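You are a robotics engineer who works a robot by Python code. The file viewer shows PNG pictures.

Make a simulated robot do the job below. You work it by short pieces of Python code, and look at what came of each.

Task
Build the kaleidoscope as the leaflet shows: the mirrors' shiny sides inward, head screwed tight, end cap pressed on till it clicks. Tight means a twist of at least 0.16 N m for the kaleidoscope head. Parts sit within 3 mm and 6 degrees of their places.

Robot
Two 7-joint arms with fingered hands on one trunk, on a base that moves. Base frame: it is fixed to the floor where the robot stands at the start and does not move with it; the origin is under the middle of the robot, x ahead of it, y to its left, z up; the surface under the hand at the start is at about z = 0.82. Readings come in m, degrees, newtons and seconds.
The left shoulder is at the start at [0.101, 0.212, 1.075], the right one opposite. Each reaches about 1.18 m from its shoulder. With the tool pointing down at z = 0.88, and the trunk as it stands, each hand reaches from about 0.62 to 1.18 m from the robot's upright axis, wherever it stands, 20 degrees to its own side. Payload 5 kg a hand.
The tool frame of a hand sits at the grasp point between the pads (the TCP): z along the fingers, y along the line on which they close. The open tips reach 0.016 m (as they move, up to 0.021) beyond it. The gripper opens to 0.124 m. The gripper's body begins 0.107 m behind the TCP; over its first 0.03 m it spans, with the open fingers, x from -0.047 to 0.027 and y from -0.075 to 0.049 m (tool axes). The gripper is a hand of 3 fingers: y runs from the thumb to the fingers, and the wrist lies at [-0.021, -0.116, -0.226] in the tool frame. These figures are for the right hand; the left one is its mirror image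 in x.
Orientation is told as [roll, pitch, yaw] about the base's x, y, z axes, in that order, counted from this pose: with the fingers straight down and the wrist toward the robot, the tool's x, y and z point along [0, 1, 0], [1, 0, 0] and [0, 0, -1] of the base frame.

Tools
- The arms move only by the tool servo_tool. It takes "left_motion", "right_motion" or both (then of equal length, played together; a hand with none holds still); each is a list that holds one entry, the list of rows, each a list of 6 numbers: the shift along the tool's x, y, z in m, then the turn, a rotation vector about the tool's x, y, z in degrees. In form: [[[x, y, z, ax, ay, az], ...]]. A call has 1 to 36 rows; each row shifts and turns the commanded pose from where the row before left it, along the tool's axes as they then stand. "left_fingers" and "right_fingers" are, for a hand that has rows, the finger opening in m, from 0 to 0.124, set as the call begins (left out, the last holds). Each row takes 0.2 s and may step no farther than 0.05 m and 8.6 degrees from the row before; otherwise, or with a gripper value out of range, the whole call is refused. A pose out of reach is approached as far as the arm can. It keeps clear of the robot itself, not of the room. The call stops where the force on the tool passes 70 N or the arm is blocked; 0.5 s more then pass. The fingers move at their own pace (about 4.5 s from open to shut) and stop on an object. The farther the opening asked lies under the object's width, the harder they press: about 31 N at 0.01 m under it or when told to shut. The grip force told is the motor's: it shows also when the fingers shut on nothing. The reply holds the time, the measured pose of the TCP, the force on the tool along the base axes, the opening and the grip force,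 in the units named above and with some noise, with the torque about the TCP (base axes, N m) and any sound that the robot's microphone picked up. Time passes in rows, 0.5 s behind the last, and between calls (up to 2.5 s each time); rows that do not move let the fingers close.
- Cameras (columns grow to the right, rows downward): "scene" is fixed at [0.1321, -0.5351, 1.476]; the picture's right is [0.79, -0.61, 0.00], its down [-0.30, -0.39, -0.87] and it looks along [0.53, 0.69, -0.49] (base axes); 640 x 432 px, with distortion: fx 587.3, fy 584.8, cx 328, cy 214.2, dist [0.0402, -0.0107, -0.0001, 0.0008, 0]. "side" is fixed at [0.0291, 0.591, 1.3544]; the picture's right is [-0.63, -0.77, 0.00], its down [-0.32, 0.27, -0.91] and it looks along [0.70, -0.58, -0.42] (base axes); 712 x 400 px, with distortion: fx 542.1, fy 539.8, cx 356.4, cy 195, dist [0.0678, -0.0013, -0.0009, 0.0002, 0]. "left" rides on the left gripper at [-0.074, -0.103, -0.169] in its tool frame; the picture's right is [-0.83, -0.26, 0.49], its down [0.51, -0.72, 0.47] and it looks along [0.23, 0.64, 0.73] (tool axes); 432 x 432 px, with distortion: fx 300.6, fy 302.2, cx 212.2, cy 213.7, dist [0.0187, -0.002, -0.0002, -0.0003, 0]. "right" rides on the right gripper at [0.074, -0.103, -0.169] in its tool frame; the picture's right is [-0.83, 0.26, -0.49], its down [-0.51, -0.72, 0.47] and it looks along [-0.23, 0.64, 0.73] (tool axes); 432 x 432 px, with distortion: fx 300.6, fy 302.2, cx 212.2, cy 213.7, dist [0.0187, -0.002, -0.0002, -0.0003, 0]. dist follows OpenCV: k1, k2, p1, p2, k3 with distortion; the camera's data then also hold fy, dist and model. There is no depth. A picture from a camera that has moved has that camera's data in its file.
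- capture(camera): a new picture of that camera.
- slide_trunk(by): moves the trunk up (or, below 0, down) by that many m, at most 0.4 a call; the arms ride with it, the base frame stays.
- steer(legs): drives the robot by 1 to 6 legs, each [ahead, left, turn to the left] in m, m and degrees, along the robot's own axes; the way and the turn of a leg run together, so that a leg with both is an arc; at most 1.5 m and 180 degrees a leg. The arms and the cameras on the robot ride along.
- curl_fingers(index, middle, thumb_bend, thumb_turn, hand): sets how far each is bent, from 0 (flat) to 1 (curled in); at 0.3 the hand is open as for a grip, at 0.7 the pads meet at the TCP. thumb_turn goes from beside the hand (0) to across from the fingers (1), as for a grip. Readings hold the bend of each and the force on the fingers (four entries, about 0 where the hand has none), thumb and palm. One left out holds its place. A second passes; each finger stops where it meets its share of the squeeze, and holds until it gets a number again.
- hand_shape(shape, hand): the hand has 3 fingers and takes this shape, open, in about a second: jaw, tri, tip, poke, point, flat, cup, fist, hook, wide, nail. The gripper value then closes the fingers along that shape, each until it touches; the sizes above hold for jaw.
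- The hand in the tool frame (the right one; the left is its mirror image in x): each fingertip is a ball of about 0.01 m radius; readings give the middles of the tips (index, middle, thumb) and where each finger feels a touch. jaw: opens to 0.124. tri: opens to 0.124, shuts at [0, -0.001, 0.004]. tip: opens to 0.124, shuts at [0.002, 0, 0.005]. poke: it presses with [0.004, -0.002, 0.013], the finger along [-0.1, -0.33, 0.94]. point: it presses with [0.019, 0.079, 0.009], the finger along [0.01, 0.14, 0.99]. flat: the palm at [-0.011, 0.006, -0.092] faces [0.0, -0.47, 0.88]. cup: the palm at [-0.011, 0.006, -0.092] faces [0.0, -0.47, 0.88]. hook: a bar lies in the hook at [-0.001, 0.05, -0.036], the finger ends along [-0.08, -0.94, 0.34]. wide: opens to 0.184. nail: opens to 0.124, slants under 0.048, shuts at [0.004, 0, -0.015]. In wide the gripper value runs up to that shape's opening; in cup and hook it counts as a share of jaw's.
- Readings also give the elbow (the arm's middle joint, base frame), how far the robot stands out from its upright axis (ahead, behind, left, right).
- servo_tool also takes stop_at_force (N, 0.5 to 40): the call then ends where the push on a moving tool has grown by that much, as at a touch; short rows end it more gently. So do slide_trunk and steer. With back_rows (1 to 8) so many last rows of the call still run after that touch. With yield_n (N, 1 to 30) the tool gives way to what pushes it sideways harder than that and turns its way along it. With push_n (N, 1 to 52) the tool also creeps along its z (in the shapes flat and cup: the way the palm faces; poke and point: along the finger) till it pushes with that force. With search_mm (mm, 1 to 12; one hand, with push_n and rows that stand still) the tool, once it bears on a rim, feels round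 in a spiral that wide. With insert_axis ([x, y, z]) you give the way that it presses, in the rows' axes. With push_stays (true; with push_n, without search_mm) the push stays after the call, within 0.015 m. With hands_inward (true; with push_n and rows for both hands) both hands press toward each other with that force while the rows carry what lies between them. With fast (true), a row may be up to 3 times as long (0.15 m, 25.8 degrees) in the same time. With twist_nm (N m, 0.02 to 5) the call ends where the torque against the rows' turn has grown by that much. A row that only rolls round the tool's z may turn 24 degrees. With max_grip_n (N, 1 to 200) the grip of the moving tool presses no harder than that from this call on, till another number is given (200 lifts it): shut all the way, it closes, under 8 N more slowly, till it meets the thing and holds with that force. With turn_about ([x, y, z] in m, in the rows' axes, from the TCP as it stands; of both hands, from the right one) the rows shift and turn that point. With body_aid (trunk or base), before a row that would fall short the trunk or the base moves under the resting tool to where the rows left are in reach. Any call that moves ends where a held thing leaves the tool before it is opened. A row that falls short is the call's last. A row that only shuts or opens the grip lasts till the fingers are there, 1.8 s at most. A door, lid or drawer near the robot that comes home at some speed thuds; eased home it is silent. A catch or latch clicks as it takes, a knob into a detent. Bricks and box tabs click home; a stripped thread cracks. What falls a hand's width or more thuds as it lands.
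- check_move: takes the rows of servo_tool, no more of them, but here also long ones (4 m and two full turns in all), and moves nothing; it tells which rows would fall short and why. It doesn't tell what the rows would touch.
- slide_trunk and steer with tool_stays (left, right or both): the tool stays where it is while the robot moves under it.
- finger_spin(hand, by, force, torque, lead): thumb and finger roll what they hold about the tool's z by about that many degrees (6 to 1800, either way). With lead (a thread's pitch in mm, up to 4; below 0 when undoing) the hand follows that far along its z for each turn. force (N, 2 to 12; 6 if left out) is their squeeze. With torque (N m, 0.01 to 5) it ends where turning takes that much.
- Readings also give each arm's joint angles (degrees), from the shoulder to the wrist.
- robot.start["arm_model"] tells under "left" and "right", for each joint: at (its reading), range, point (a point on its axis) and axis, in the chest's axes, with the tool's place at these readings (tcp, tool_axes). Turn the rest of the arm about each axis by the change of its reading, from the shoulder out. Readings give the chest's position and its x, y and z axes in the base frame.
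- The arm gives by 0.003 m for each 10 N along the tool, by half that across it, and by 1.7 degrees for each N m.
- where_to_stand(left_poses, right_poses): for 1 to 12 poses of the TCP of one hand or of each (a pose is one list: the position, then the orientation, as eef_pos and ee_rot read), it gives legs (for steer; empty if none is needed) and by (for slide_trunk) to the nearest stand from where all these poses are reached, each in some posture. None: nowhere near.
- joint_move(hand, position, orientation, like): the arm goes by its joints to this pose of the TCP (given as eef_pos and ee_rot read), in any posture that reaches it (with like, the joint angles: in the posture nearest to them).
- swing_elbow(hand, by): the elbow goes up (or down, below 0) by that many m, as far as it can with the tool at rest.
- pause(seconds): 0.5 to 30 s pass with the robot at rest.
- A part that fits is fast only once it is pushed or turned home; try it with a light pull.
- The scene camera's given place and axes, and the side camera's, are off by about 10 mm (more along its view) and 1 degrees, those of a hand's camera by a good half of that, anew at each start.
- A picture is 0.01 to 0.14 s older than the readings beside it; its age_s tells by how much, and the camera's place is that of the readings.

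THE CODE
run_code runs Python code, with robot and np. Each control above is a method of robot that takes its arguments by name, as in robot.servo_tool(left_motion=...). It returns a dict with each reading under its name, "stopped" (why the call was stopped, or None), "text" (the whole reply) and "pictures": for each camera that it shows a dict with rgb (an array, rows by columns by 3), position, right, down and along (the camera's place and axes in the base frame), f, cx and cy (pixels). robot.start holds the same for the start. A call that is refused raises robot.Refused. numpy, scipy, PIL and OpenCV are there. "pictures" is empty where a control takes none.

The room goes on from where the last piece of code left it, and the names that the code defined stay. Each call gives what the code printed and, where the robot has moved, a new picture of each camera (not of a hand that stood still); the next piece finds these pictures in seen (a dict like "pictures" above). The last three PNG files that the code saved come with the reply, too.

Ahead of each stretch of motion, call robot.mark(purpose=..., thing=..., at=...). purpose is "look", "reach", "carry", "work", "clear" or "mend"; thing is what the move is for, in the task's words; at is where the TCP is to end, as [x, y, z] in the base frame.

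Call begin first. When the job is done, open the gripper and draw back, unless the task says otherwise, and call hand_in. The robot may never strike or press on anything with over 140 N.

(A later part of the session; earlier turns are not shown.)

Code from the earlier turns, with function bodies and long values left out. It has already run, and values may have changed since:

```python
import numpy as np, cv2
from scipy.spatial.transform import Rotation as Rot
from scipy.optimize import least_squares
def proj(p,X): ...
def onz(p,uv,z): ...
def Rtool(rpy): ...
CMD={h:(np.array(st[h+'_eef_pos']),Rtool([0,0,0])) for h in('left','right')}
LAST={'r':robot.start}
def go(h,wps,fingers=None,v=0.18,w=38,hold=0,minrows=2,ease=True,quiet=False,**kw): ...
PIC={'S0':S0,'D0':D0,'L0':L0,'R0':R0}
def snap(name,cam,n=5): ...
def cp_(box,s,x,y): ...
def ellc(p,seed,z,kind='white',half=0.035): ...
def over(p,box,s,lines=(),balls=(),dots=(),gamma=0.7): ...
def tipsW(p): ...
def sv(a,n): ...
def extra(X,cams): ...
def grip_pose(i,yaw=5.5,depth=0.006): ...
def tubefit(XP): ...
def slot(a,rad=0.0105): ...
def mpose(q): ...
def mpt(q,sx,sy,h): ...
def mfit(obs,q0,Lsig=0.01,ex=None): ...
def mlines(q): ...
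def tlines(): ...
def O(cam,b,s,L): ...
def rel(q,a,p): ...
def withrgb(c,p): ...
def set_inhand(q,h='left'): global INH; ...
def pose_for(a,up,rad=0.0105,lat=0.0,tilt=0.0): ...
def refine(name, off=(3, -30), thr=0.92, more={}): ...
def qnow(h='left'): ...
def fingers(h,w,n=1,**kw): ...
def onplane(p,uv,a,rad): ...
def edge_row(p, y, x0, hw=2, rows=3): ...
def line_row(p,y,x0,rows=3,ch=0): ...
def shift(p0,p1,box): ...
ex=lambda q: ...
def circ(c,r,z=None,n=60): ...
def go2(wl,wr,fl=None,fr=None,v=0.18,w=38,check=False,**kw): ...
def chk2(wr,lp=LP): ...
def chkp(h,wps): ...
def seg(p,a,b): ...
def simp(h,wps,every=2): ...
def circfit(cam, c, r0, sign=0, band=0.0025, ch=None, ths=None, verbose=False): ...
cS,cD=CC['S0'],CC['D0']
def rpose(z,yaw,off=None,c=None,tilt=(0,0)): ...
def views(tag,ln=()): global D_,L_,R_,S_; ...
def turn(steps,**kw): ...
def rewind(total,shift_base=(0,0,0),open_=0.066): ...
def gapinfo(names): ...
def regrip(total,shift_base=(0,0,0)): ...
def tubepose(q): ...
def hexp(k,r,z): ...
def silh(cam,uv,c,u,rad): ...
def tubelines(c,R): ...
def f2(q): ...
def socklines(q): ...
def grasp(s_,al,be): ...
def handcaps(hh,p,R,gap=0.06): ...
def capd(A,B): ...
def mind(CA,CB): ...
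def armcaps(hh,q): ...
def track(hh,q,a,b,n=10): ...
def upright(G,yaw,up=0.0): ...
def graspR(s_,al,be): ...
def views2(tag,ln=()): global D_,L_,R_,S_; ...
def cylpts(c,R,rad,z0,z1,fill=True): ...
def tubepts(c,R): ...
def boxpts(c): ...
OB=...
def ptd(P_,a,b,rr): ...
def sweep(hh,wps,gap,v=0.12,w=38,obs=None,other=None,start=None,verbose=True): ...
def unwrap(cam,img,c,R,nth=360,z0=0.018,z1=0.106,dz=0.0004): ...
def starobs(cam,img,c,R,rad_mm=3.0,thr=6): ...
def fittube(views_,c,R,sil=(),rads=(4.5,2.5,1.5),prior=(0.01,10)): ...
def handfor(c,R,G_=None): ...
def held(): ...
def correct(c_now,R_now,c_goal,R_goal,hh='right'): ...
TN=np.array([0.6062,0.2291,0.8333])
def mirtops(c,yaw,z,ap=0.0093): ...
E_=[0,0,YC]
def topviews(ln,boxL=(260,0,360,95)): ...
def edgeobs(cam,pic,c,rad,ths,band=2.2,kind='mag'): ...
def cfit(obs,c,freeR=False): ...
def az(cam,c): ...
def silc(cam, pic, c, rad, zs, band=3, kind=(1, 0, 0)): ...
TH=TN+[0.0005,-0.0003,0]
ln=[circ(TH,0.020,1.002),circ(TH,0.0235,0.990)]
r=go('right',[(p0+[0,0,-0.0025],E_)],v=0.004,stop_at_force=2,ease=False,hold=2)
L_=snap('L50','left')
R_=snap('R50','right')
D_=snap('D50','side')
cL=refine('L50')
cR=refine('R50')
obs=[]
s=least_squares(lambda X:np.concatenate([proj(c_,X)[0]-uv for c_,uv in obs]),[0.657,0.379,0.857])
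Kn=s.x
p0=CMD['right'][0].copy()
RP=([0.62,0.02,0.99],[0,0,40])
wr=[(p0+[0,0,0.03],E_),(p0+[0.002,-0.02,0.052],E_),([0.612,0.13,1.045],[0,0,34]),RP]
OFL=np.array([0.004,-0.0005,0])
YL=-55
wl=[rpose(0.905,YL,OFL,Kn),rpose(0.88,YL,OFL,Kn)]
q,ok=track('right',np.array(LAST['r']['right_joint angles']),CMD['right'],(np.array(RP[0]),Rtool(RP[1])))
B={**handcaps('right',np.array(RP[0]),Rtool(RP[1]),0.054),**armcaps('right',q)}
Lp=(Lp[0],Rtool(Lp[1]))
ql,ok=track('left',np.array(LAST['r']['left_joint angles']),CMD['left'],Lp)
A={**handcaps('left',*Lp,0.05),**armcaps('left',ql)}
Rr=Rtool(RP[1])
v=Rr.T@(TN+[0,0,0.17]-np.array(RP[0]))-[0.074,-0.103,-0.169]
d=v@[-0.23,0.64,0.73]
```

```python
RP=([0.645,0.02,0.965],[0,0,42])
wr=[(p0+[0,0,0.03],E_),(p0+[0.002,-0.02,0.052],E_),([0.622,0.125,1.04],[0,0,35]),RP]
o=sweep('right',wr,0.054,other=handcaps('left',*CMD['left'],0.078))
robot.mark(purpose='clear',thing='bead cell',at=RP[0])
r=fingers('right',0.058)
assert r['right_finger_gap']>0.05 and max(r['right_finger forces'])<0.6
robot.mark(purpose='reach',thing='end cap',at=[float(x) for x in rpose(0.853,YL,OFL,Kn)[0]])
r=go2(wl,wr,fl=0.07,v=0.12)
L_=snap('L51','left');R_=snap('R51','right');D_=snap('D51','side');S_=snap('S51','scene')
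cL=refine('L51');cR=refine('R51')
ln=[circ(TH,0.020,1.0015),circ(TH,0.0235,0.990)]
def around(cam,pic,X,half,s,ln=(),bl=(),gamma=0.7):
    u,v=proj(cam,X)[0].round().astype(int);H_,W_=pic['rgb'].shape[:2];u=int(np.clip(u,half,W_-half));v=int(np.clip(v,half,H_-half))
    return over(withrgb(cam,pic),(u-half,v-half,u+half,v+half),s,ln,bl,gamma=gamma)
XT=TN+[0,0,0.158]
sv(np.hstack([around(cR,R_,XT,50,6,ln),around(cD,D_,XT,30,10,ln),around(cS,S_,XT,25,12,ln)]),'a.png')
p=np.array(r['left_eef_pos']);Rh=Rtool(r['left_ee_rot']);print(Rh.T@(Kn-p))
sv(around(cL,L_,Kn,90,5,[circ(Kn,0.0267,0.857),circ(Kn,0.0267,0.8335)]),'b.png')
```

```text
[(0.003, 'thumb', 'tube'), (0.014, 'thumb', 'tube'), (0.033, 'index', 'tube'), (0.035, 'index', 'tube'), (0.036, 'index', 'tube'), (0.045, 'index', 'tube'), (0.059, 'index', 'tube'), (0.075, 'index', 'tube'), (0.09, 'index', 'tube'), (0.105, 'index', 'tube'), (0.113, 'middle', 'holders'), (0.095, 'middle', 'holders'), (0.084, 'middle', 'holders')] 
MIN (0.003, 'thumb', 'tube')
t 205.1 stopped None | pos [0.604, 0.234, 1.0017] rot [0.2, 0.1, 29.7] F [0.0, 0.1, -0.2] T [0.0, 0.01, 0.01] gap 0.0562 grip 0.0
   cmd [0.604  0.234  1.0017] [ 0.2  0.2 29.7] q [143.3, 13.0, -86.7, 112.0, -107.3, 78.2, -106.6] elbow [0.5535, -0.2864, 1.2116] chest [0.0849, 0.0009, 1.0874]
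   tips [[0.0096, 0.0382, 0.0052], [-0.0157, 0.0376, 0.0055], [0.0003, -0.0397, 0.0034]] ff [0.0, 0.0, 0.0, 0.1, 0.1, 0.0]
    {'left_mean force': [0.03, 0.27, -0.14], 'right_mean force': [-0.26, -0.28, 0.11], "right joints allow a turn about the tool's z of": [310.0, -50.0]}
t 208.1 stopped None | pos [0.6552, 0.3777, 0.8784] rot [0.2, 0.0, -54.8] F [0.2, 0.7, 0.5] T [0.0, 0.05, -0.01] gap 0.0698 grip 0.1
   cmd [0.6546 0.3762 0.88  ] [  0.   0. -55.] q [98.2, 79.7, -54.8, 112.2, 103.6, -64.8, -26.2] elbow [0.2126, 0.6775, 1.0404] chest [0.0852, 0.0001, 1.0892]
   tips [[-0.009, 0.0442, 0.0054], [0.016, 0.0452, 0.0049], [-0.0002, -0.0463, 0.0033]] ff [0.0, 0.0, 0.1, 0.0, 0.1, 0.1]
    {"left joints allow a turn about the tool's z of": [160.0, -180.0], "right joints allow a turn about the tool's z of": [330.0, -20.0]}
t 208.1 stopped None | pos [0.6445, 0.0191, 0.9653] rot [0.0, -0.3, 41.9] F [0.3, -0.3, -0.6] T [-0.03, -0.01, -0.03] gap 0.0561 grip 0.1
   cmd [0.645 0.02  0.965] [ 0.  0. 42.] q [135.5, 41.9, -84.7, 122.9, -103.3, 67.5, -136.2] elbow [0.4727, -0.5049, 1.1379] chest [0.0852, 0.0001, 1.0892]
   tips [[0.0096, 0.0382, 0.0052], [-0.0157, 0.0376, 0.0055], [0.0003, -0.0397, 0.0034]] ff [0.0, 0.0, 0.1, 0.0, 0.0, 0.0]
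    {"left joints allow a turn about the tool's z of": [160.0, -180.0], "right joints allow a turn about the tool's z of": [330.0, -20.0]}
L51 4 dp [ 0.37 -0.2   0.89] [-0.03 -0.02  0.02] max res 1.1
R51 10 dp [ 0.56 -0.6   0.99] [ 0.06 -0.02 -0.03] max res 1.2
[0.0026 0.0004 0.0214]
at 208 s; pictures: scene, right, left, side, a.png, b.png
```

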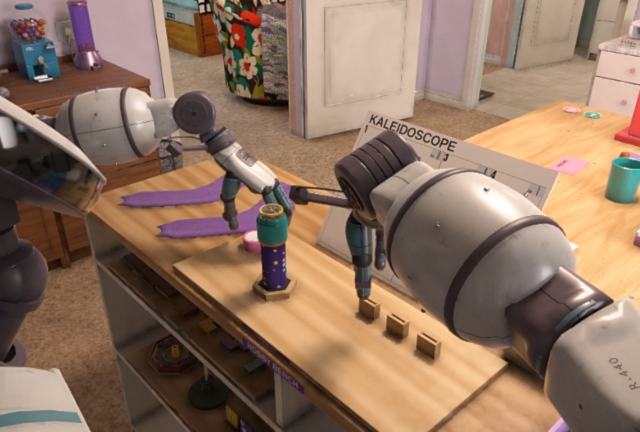

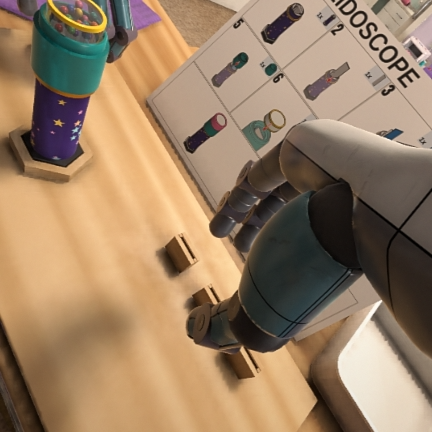

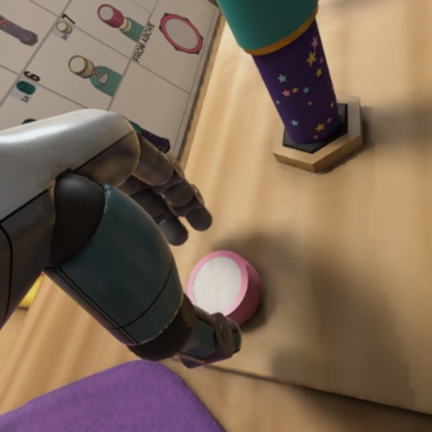

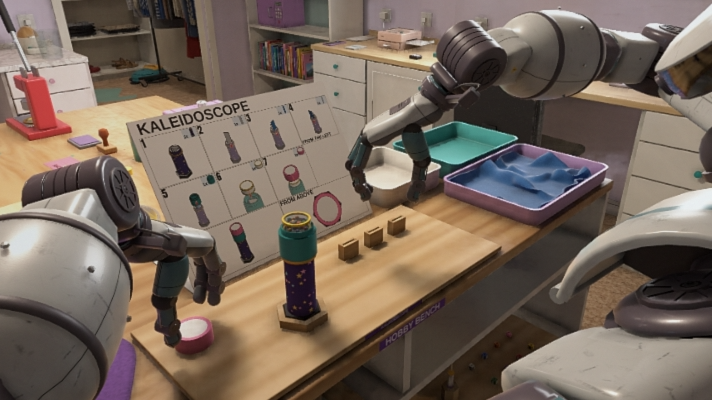

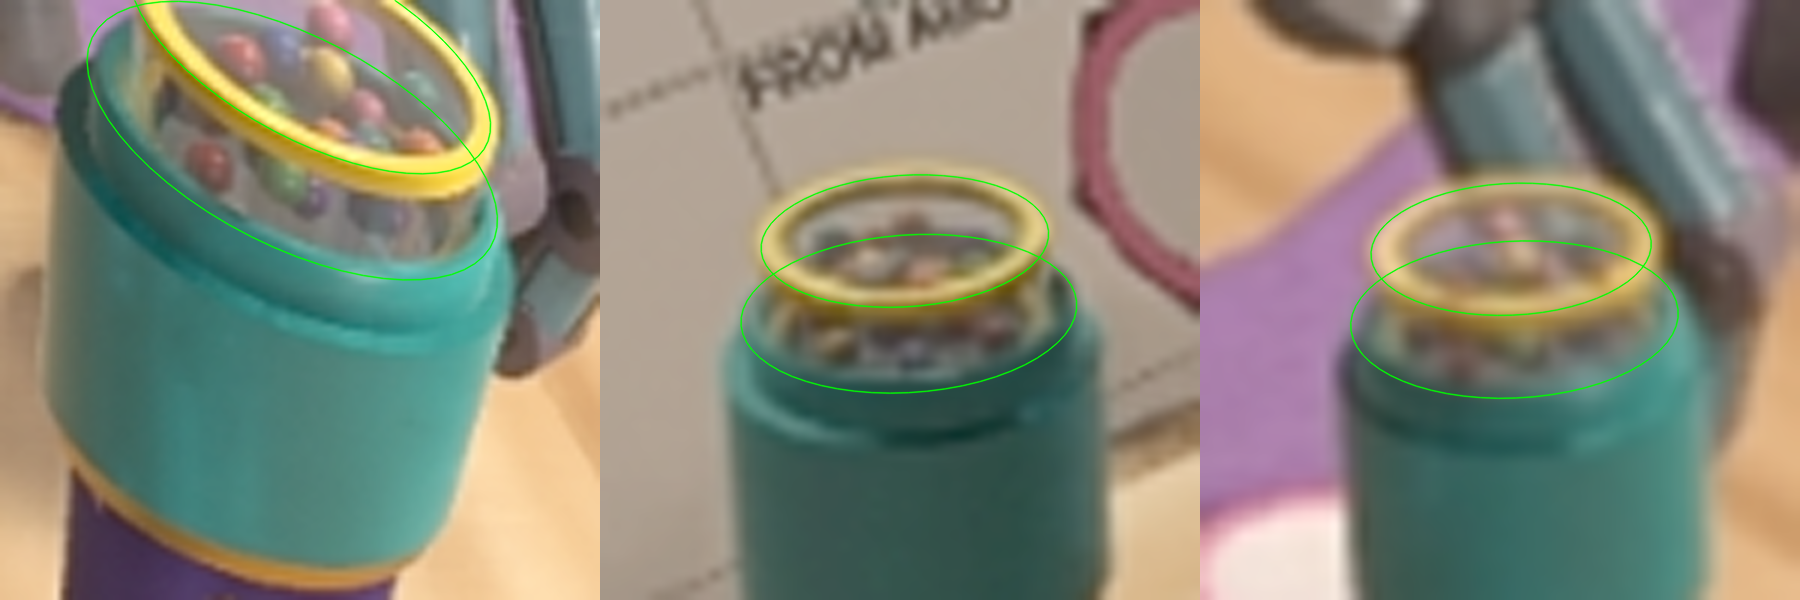

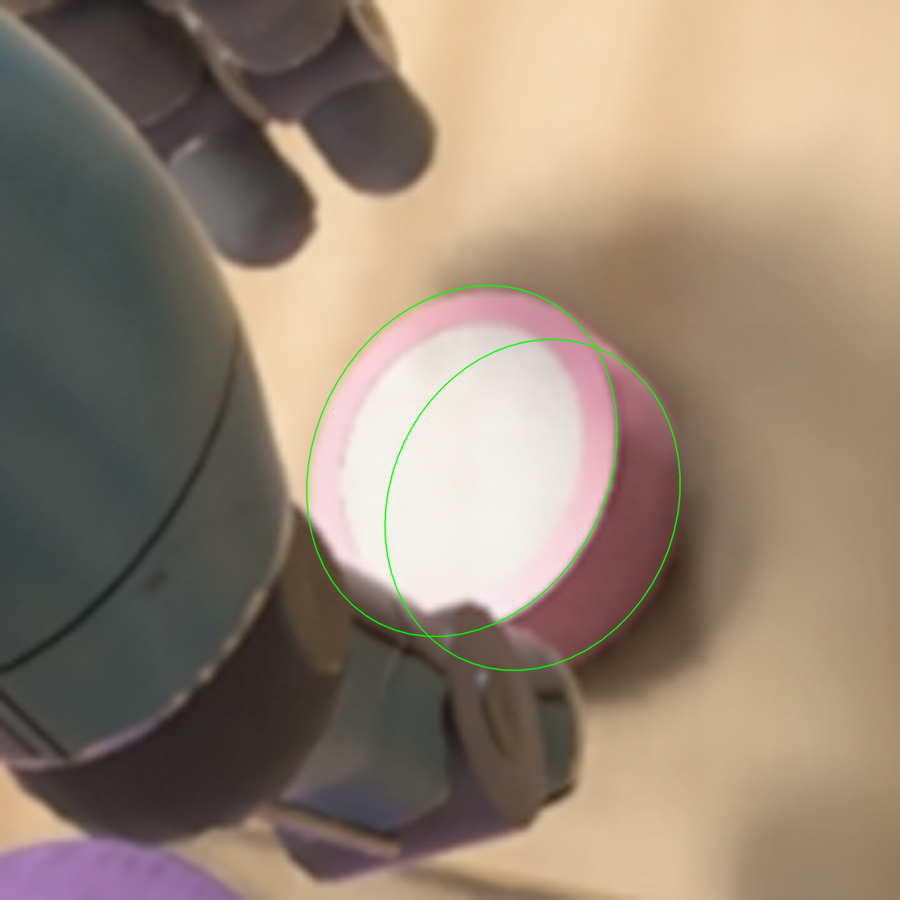

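```python
EL=[0,0,YL]
p0=CMD['left'][0].copy()
r=go('left',[(np.r_[p0[:2]+[0.0002,-0.0005],0.8525],EL)],fingers=0.06,v=0.05,max_grip_n=22)
r=fingers('left',0.035,n=4,max_grip_n=22)
L_=snap('L52','left');D_=snap('D52','side');cL=refine('L52')
p=np.array(r['left_eef_pos']);Rh=Rtool(r['left_ee_rot']);print(Rh.T@(Kn-p))
ln=[circ(Kn,0.0267,0.857),circ(Kn,0.0267,0.8335)]
sv(np.hstack([around(cL,L_,Kn,70,6,ln),around(cD,D_,Kn,42,10,ln)]),'a.png')
```

```text
t 209.3 stopped None | pos [0.6556, 0.377, 0.8524] rot [0.2, 0.0, -54.8] F [0.2, -0.7, 0.5] T [-0.01, -0.02, 0.0] gap 0.0585 grip 0.0
   cmd [0.6548 0.3757 0.8525] [  0.   0. -55.] q [95.8, 79.8, -55.5, 112.3, 102.6, -62.1, -27.2] elbow [0.2085, 0.6745, 1.0358] chest [0.0854, 0.0002, 1.0892]
   tips [[-0.0093, 0.0381, 0.005], [0.0158, 0.0392, 0.0054], [0.0005, -0.0395, 0.0042]] ff [0.0, 0.1, 0.0, 0.1, 0.0, 0.0]
    {"left joints allow a turn about the tool's z of": [160.0, -170.0]}
t 210.8 stopped None | pos [0.6555, 0.377, 0.8524] rot [0.2, 0.0, -54.8] F [-0.2, 0.1, -0.4] T [0.03, -0.01, -0.01] gap 0.0447 grip 22.7
   cmd [0.6548 0.3757 0.8525] [  0.   0. -55.] q [95.8, 79.8, -55.5, 112.3, 102.6, -62.1, -27.2] elbow [0.2085, 0.6745, 1.0358] chest [0.0854, 0.0002, 1.0892]
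   tips [[-0.0091, 0.0336, 0.0049], [0.015, 0.0323, 0.0047], [0.0001, -0.0331, 0.0027]] ff [14.6, 7.7, 0.0, 0.0, 21.4, 0.0]
    {'left_mean force': [-0.15, 0.09, 0.33], 'left_touch': [[-0.0071, 0.0265, 0.0049], [0.0122, 0.026, 0.0054], [0.0007, -0.0247, 0.0035]], 'right_mean force': [0.12, 0.06, -0.18], "left joints allow a turn about the tool's z of": [160.0, -170.0]}
L52 2 dp [0.54 0.48 0.03] [-0.    0.    0.04] max res 0.7
[ 0.0028 -0.0004 -0.0046]
at 211 s; pictures: scene, left, side, a.png
```

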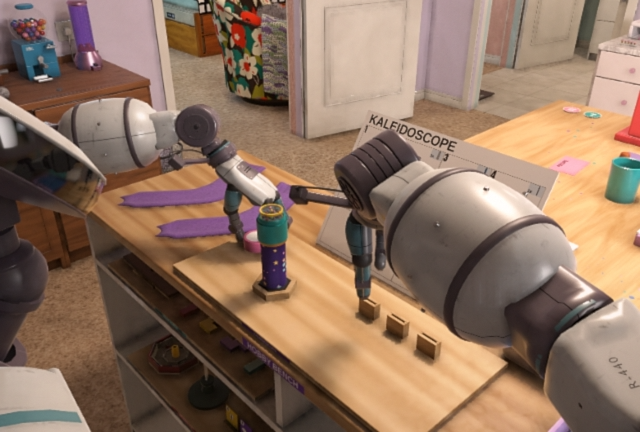

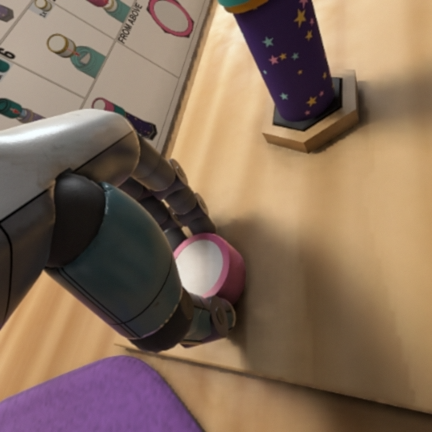

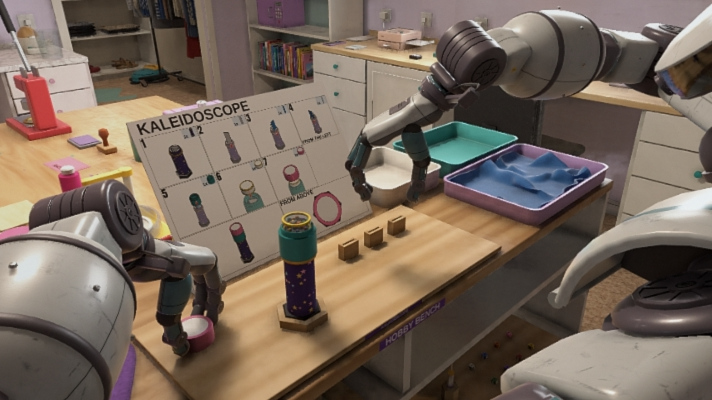

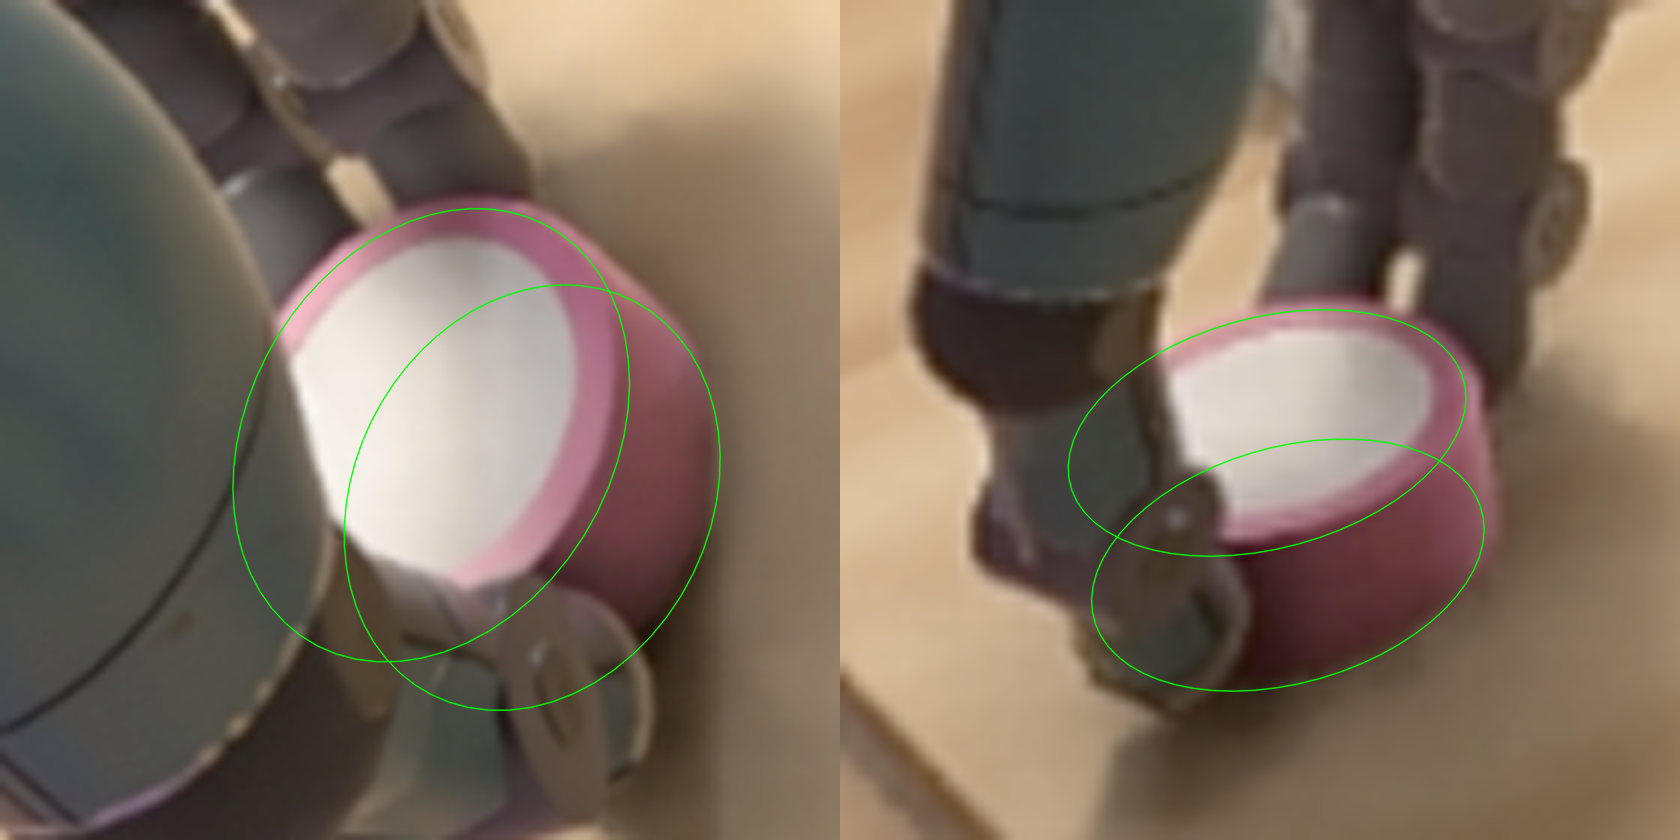

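```python
OFL=np.array([0.003,0.001,0])
p0=CMD['left'][0].copy();tgt=rpose(1.0255,YL,OFL,TH)[0]+[-0.0005,-0.001,0]
wl=[(p0+[0,0,0.10],EL),(np.r_[0.75*p0[:2]+0.25*tgt[:2],1.038],EL),(np.r_[0.1*p0[:2]+0.9*tgt[:2],1.048],EL),(np.r_[tgt[:2],1.04],EL),(tgt,EL)]
ob={k:v for k,v in OB.items() if k!='cap'}
o=sweep('left',wl,0.046,obs=ob,other=handcaps('right',*CMD['right'],0.056));chkp('left',wl)
assert min(o[:-4])[0]>0.012
robot.mark(purpose='carry',thing='end cap',at=[float(tgt[0]),float(tgt[1]),1.003])
r=go('left',wl,v=0.12)
L_=snap('L53','left');R_=snap('R53','right');D_=snap('D53','side');S_=snap('S53','scene')
cL=refine('L53');cR=refine('R53')
z=r['left_eef_pos'][2]
ln=[circ(TH,0.0267,z+0.0046),circ(TH,0.0267,z-0.019),circ(TH,0.0267,0.9825)]
def capviews(ln):
    XT=TN+[0,0,0.168]
    sv(np.hstack([around(cD,D_,XT,36,11,ln),around(cS,S_,XT,33,12,ln)]),'a.png')
    sv(np.hstack([around(cL,L_,XT,65,6,ln),around(cR,R_,XT,65,6,ln)]),'b.png')
capviews(ln)
```

```text
[(0.087, 'index', 'tube'), (0.084, 'prox', 'tube'), (0.083, 'prox', 'tube'), (0.083, 'prox', 'tube'), (0.083, 'prox', 'tube'), (0.084, 'index', 'tube'), (0.08, 'index', 'tube'), (0.074, 'index', 'tube'), (0.065, 'index', 'tube'), (0.051, 'index', 'tube'), (0.036, 'index', 'tube'), (0.028, 'index', 'tube'), (0.029, 'index', 'tube'), (0.022, 'thumb', 'tube'), (0.009, 'thumb', 'tube')] 
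MIN (0.009, 'thumb', 'tube')
['every row is in reach'] [-55, -55, -55, -55, -55, -55, -55, -55, -55, -55, -55]
t 214.3 stopped None | pos [0.6046, 0.2276, 1.0246] rot [0.2, 0.1, -54.8] F [-0.4, -0.2, -0.4] T [0.04, 0.0, -0.01] gap 0.0446 grip 22.0
   cmd [0.6032 0.2269 1.0255] [  0.   0. -55.] q [114.7, 67.9, -51.4, 123.4, 100.6, -78.4, 1.7] elbow [0.3074, 0.6451, 1.0548] chest [0.0853, -0.0008, 1.0881]
   tips [[-0.0091, 0.0336, 0.0049], [0.0142, 0.0318, 0.0044], [0.0001, -0.0331, 0.0027]] ff [14.4, 7.9, 0.1, 0.1, 21.4, 0.0]
    {'left_touch': [[-0.0065, 0.0255, 0.0048], [0.012, 0.026, 0.0052], [0.0011, -0.0249, 0.0025]], "left joints allow a turn about the tool's z of": [170.0, -160.0]}
L53 2 dp [ 0.43  0.05 -0.31] [-0.03  0.01  0.05] max res 0.6
R53 10 dp [ 0.54 -0.61  0.73] [ 0.09 -0.01 -0.04] max res 1.1
at 214 s; pictures: scene, left, side, a.png, b.png
```

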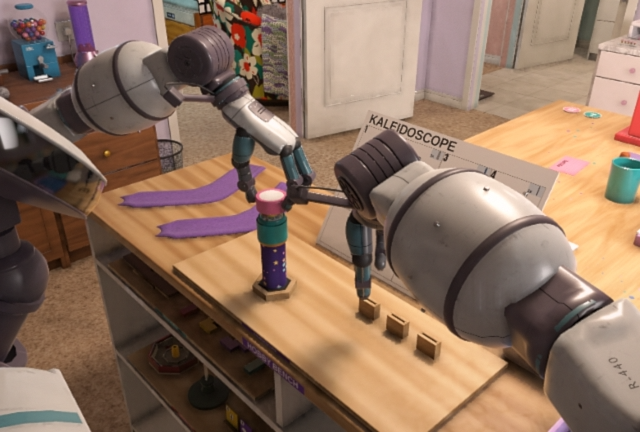

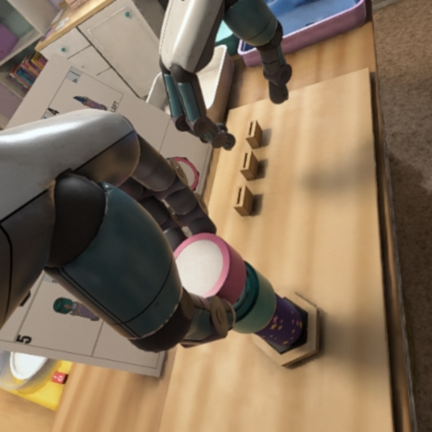

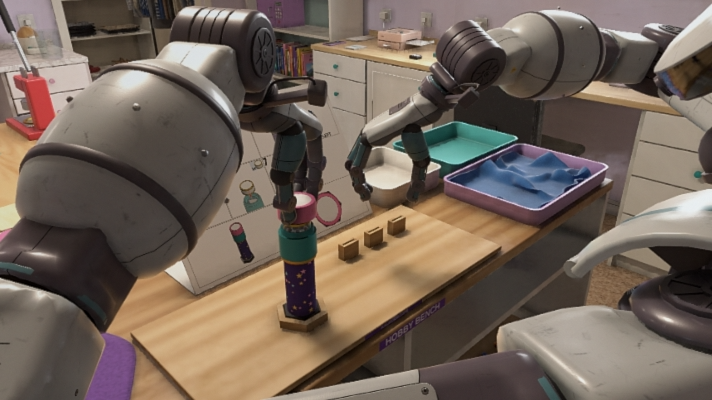

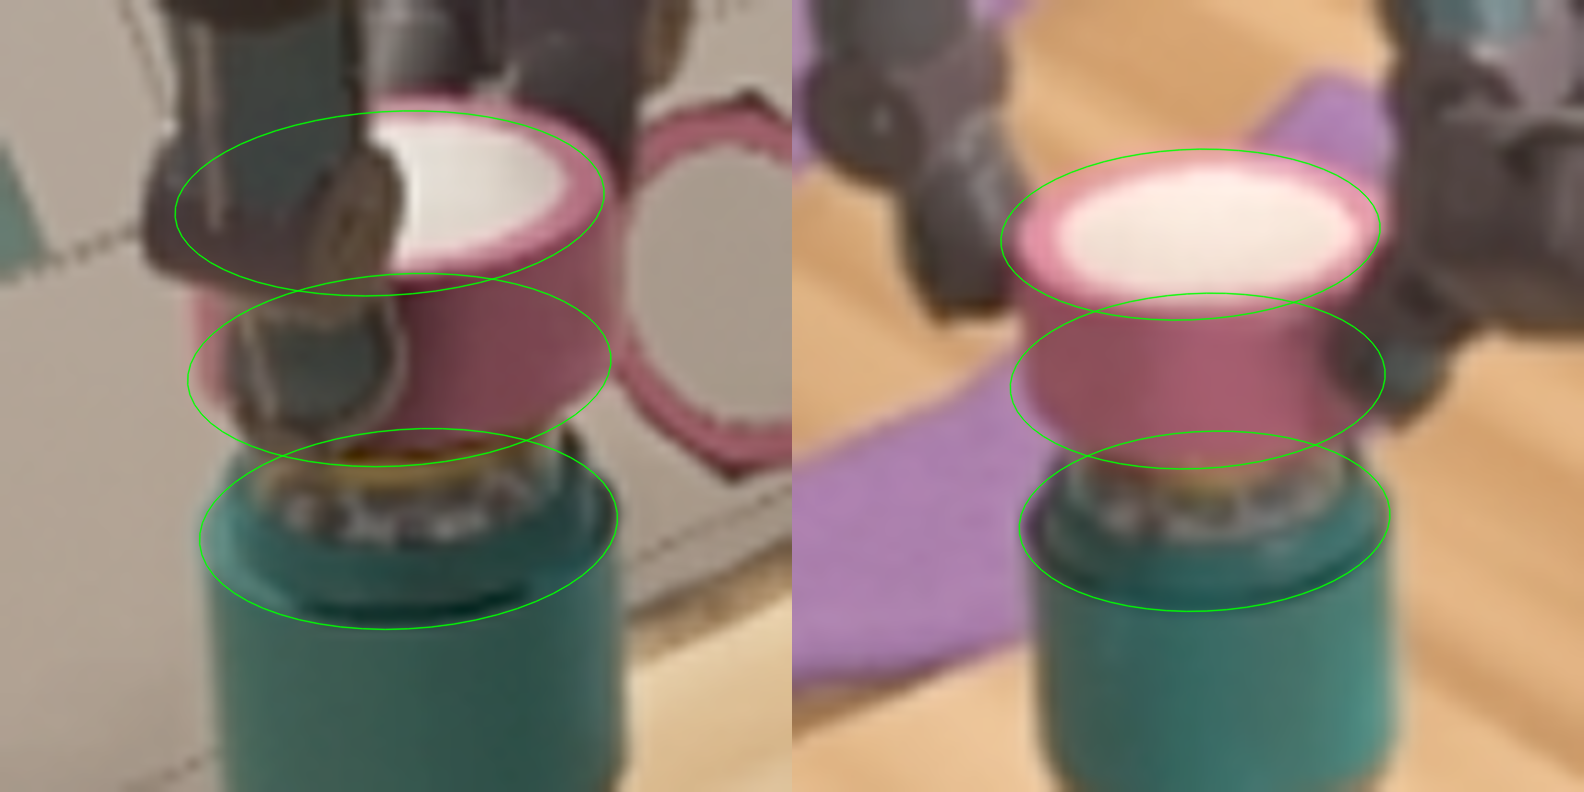

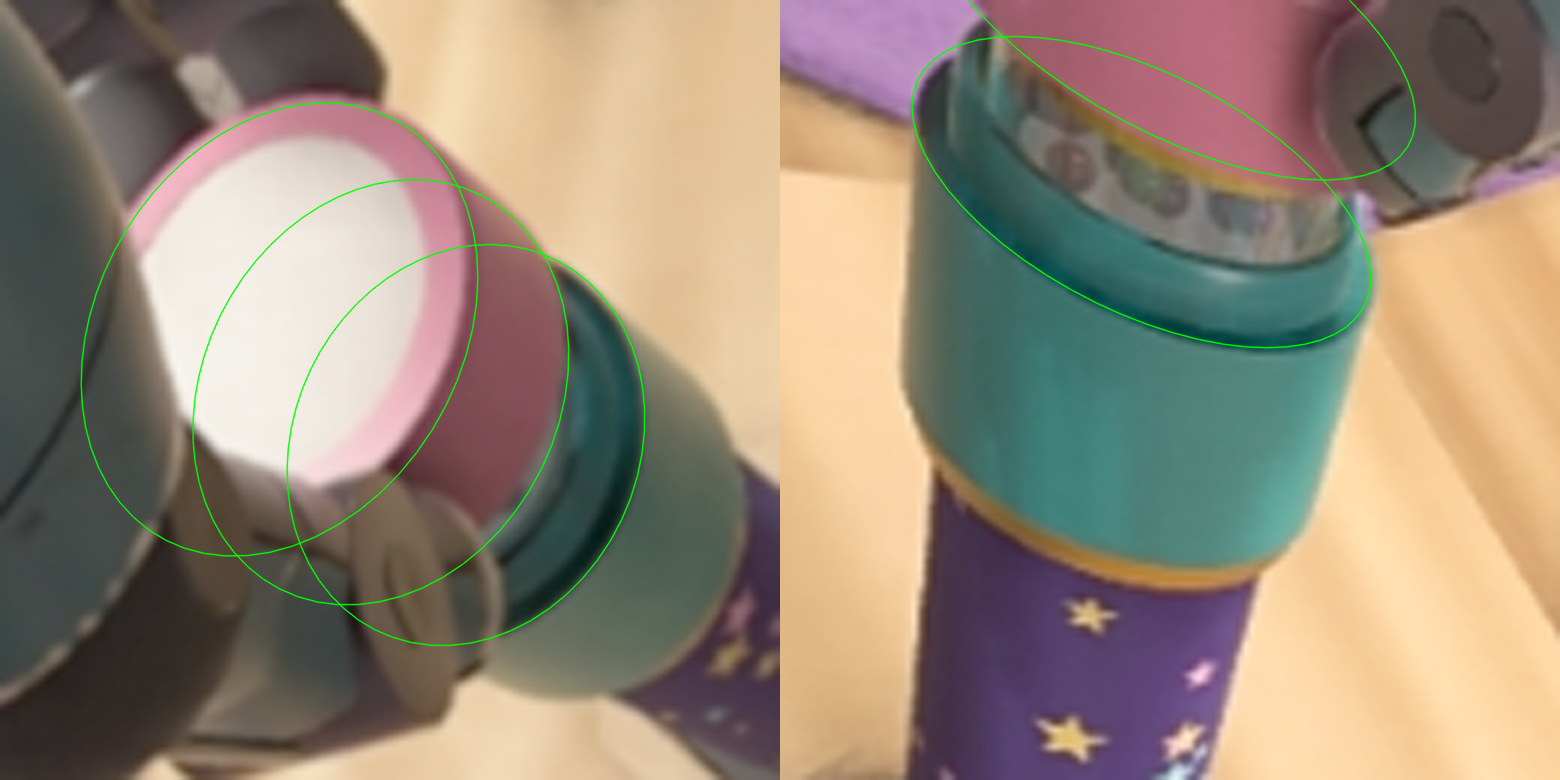

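```python
zt=z+0.0048;cc=np.r_[TH[:2]+[0.001,-0.0007],zt]
oS=edgeobs(cS,S_,cc,0.021,np.arange(0,360,8),kind=(0,-1,0))
oL=edgeobs(cL,L_,cc,0.021,az(cL,cc)+np.arange(-20,170,6),band=3,kind=(0,-1,0))
oD=edgeobs(cD,D_,cc,0.021,az(cD,cc)+np.arange(15,175,8),kind=(0,-1,0))
cfit(oS+oL+oD,cc,True);cfit(oS+oD,cc,True)
def tfit(obs,c):
    def f(q):
        Rq=Rot.from_rotvec([q[3],q[4],0]).as_matrix()
        return [(proj(cam,q[:3]+Rq@np.array([q[5]*np.cos(th),q[5]*np.sin(th),0]))[0]-uv)@n for cam,th,uv,n,rad,z in obs]
    s=least_squares(f,np.r_[c,0,0,0.021],x_scale=[1e-3]*3+[.02,.02,1e-3],loss='cauchy',f_scale=0.4);print(s.x[:3],np.degrees(s.x[3:5]),s.x[5],np.median(np.abs(s.fun)))
tfit(oS+oL+oD,cc)
for nm,cam,pic in(('R',cR,R_),('D',cD,D_),('S',cS,S_)):
    print(nm,'head',silc(cam,pic,TH,0.0267,np.arange(0.955,0.972,0.002)))
# cell top in the pictures before
for k,cam in(('S51',cS),('D51',cD)):
    c_=np.r_[TH[:2],1.0015];o=edgeobs(cam,PIC[k],c_,0.017,np.arange(0,360,8),kind=(1,1,-1));a=np.radians(az(cam,c_));t=np.array([-np.sin(a),np.cos(a)])
    s=least_squares(lambda q:[(proj(cam,np.array([TH[0]+q[0]*t[0]+(rad+q[2])*np.cos(th),TH[1]+q[0]*t[1]+(rad+q[2])*np.sin(th),z_+q[1]]))[0]-uv)@n for cam,th,uv,n,rad,z_ in o],[0,0,0],x_scale=1e-3,loss='cauchy',f_scale=0.3);print(k,t,s.x)
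print(TH)
```

```text
97 [ 0.6077  0.2272 -0.0003 -0.0004] med 0.21
65 [ 0.608   0.2266  0.0001 -0.0003] med 0.15
[0.6078 0.2273 1.029 ] [0.4354 0.6847] 0.020735016269017154 0.17866964947333214
R head (array([ 0.9202, -0.3915]), np.float64(0.0005750000000000165), np.float64(0.02672500000000009))
D head (array([-0.5255, -0.8508]), np.float64(0.0002750000000000079), np.float64(0.02642500000000008))
S head (array([ 0.8559, -0.5172]), np.float64(7.500000000000215e-05), np.float64(0.025625000000000057))
S51 [ 0.8559 -0.5172] [ 0.0007  0.0006 -0.0009]
D51 [-0.5255 -0.8508] [-0.0002  0.0011 -0.0003]
[0.6067 0.2288 0.8333]
at 214 s; pictures: none, as the robot has not moved
```

```python
p0=CMD['left'][0].copy();xy=p0[:2]+[-0.0009,0.0014]
r=go('left',[(np.r_[xy,1.022],EL),(np.r_[xy,1.000],EL)],v=0.012,stop_at_force=4)
print([l for l in r['text'].split('\n') if 'sound' in l.lower() or 'click' in l.lower()])
L_=snap('L54','left');R_=snap('R54','right');D_=snap('D54','side');S_=snap('S54','scene')
cL=refine('L54');cR=refine('R54')
z=r['left_eef_pos'][2]
ln=[circ(TH,0.0267,z+0.0046),circ(TH,0.0267,z-0.019),circ(TH,0.0267,0.9825)]
capviews(ln)
```

```text
t 217.3 stopped stopped in row 12 (left hand): the force on the tool changed by as much as was asked; the commanded pose now lies on the row's line, as far along as the tool got | pos [0.6025, 0.2281, 1.002] rot [0.2, 0.0, -54.8] F [0.6, -1.0, 0.8] T [-0.03, -0.02, -0.01] gap 0.045 grip 22.1
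   cmd [0.6025 0.2281 1.002 ] [  0.2   0.  -54.8] q [112.1, 69.1, -51.7, 124.6, 99.3, -76.2, 1.0] elbow [0.2958, 0.6491, 1.0465] chest [0.0851, -0.0009, 1.0881]
   tips [[-0.0092, 0.032, 0.0053], [0.0142, 0.0318, 0.0044], [0.0001, -0.0331, 0.0027]] ff [14.5, 7.8, 0.0, 0.1, 21.0, 0.0]
    {'left_touch': [[-0.0067, 0.0256, 0.0048], [0.0113, 0.0258, 0.0053], [0.0007, -0.0263, 0.0029]], "left joints allow a turn about the tool's z of": [180.0, -160.0], 'stopped in row 12 (left hand)': "the force on the tool changed by as much as was asked; the commanded pose now lies on the row's line, as far along as the tool got"}
[]
L54 1 dp [0.78 1.03 0.21] [-0.01 -0.01  0.09] max res 1.3
R54 10 dp [ 0.53 -0.65  0.71] [ 0.1  -0.   -0.04] max res 1.2
at 217 s; pictures: scene, left, side, a.png, b.png
```

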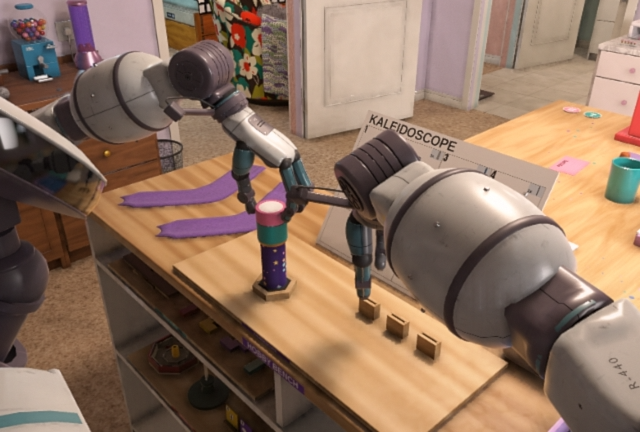

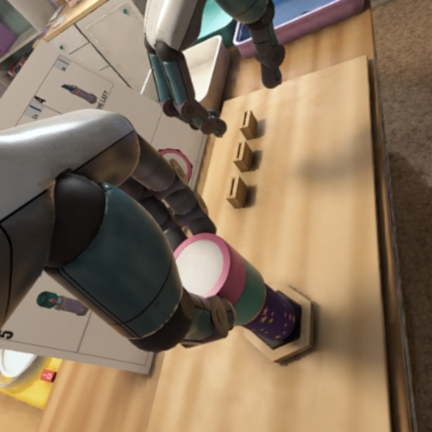

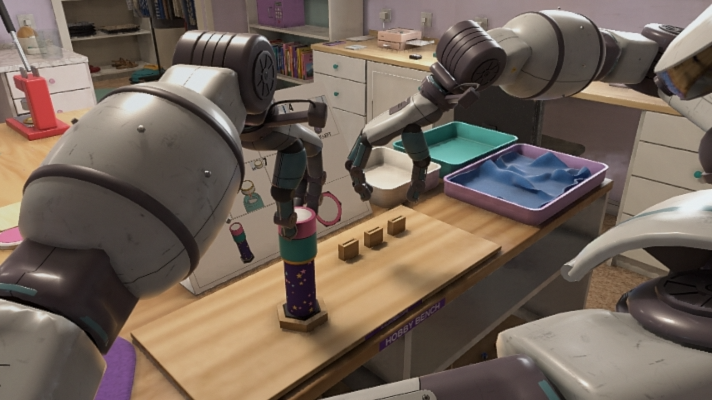

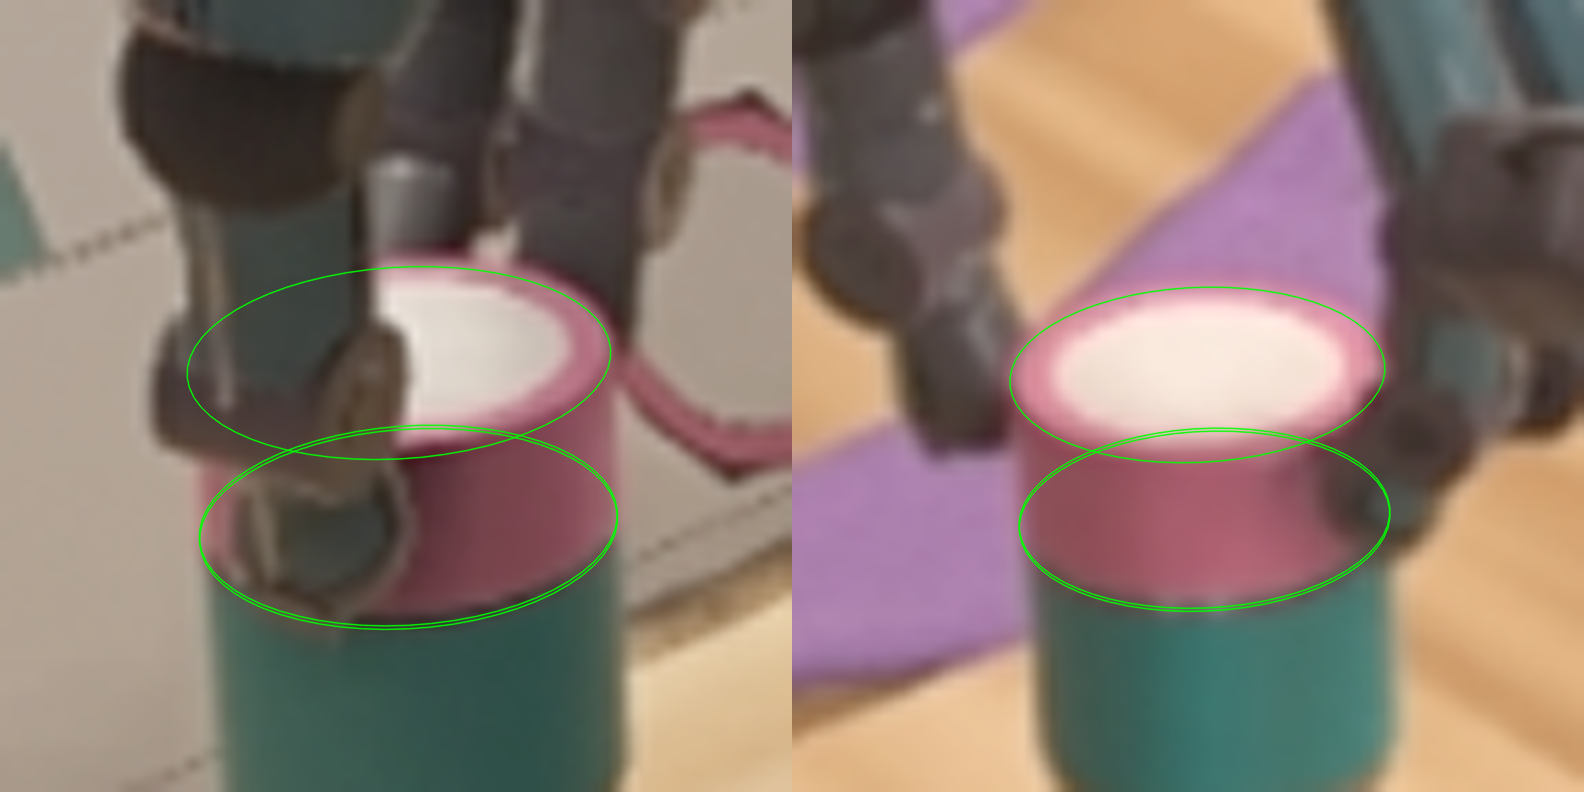

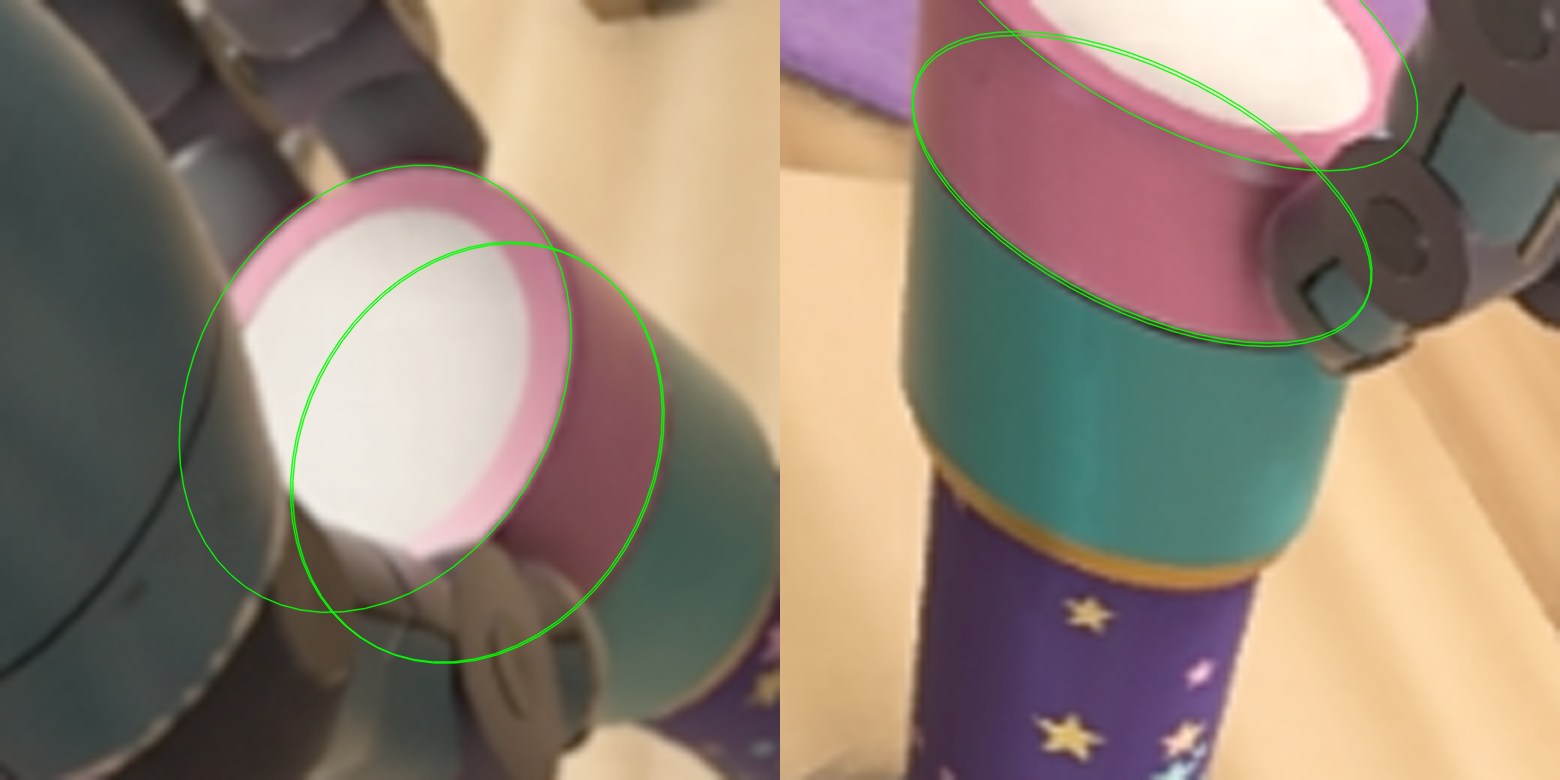

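```python
robot.mark(purpose='work',thing='end cap',at=[0.6025,0.2281,1.0005])
r=robot.servo_tool(left_motion=[[[0.]*6]*7],push_n=20);LAST['r']=r
print(r['text'])
R_=snap('R55','right');D_=snap('D55','side');S_=snap('S55','scene')
XT=TN+[0,0,0.16]
sv(np.hstack([around(cR,PIC['R54'],XT,55,7),around(cR,R_,XT,55,7)]),'a.png')
```

```text
t: 218.9
left_eef_pos: [0.6047, 0.2286, 0.999]
left_ee_rot: [0.3, -0.2, -54.7]
left_contact_force: [0.9, -0.4, 19.1]
left_mean force: [1.42, 0.41, 14.9]
left_ft_torque: [-0.04, -0.03, 0.01]
left_finger_gap: 0.0458
left_grasp_force: 21.8
left_shape: jaw
left_bend: [0.56, 0.56, 0.55, 1.0]
left_finger forces: [15.3, 9.1, 0.1, 0.0, 22.6, 0.0]
left_fingertips: [[-0.009, 0.0319, 0.0042], [0.0151, 0.0325, 0.0039], [0.0001, -0.0331, 0.0027]]
left_touch: [[-0.0063, 0.0257, 0.0036], [0.0121, 0.0261, 0.0041], [0.0007, -0.0253, 0.0032]]
left_joint angles: [111.6, 69.3, -51.6, 124.7, 98.9, -75.6, 0.8]
left_elbow: [0.2966, 0.6495, 1.0459]
right_eef_pos: [0.6443, 0.017, 0.9658]
right_ee_rot: [-0.1, -0.4, 41.8]
right_contact_force: [-0.4, 0.3, 0.0]
right_mean force: [0.17, -0.09, -0.3]
right_ft_torque: [0.04, 0.03, 0.01]
right_finger_gap: 0.0561
right_grasp_force: 0.0
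right_shape: jaw
right_bend: [0.51, 0.51, 0.53, 1.0]
right_finger forces: [0.0, 0.1, 0.1, 0.0, 0.1, 0.0]
right_fingertips: [[0.0096, 0.0382, 0.0052], [-0.0157, 0.0376, 0.0055], [0.0003, -0.0397, 0.0034]]
right_joint angles: [135.6, 41.9, -84.6, 122.9, -103.2, 67.6, -136.2]
right_elbow: [0.4733, -0.5037, 1.1371]
left joints allow a turn about the tool's z of: [180.0, -160.0]
trunk travel left (down, up): [-0.264, 0.299]
robot x, y, heading: [-0.0006, -0.0012, -0.2]
stands out: [0.725, 0.299, 0.739, 0.584]
chest position: [0.0839, -0.0002, 1.0886]
chest axes: [[0.8027, 0.0003, -0.5964], [0.0, 1.0, 0.0005], [0.5964, -0.0004, 0.8027]]
heard: snap
at 219 s; pictures: scene, side, a.png
```

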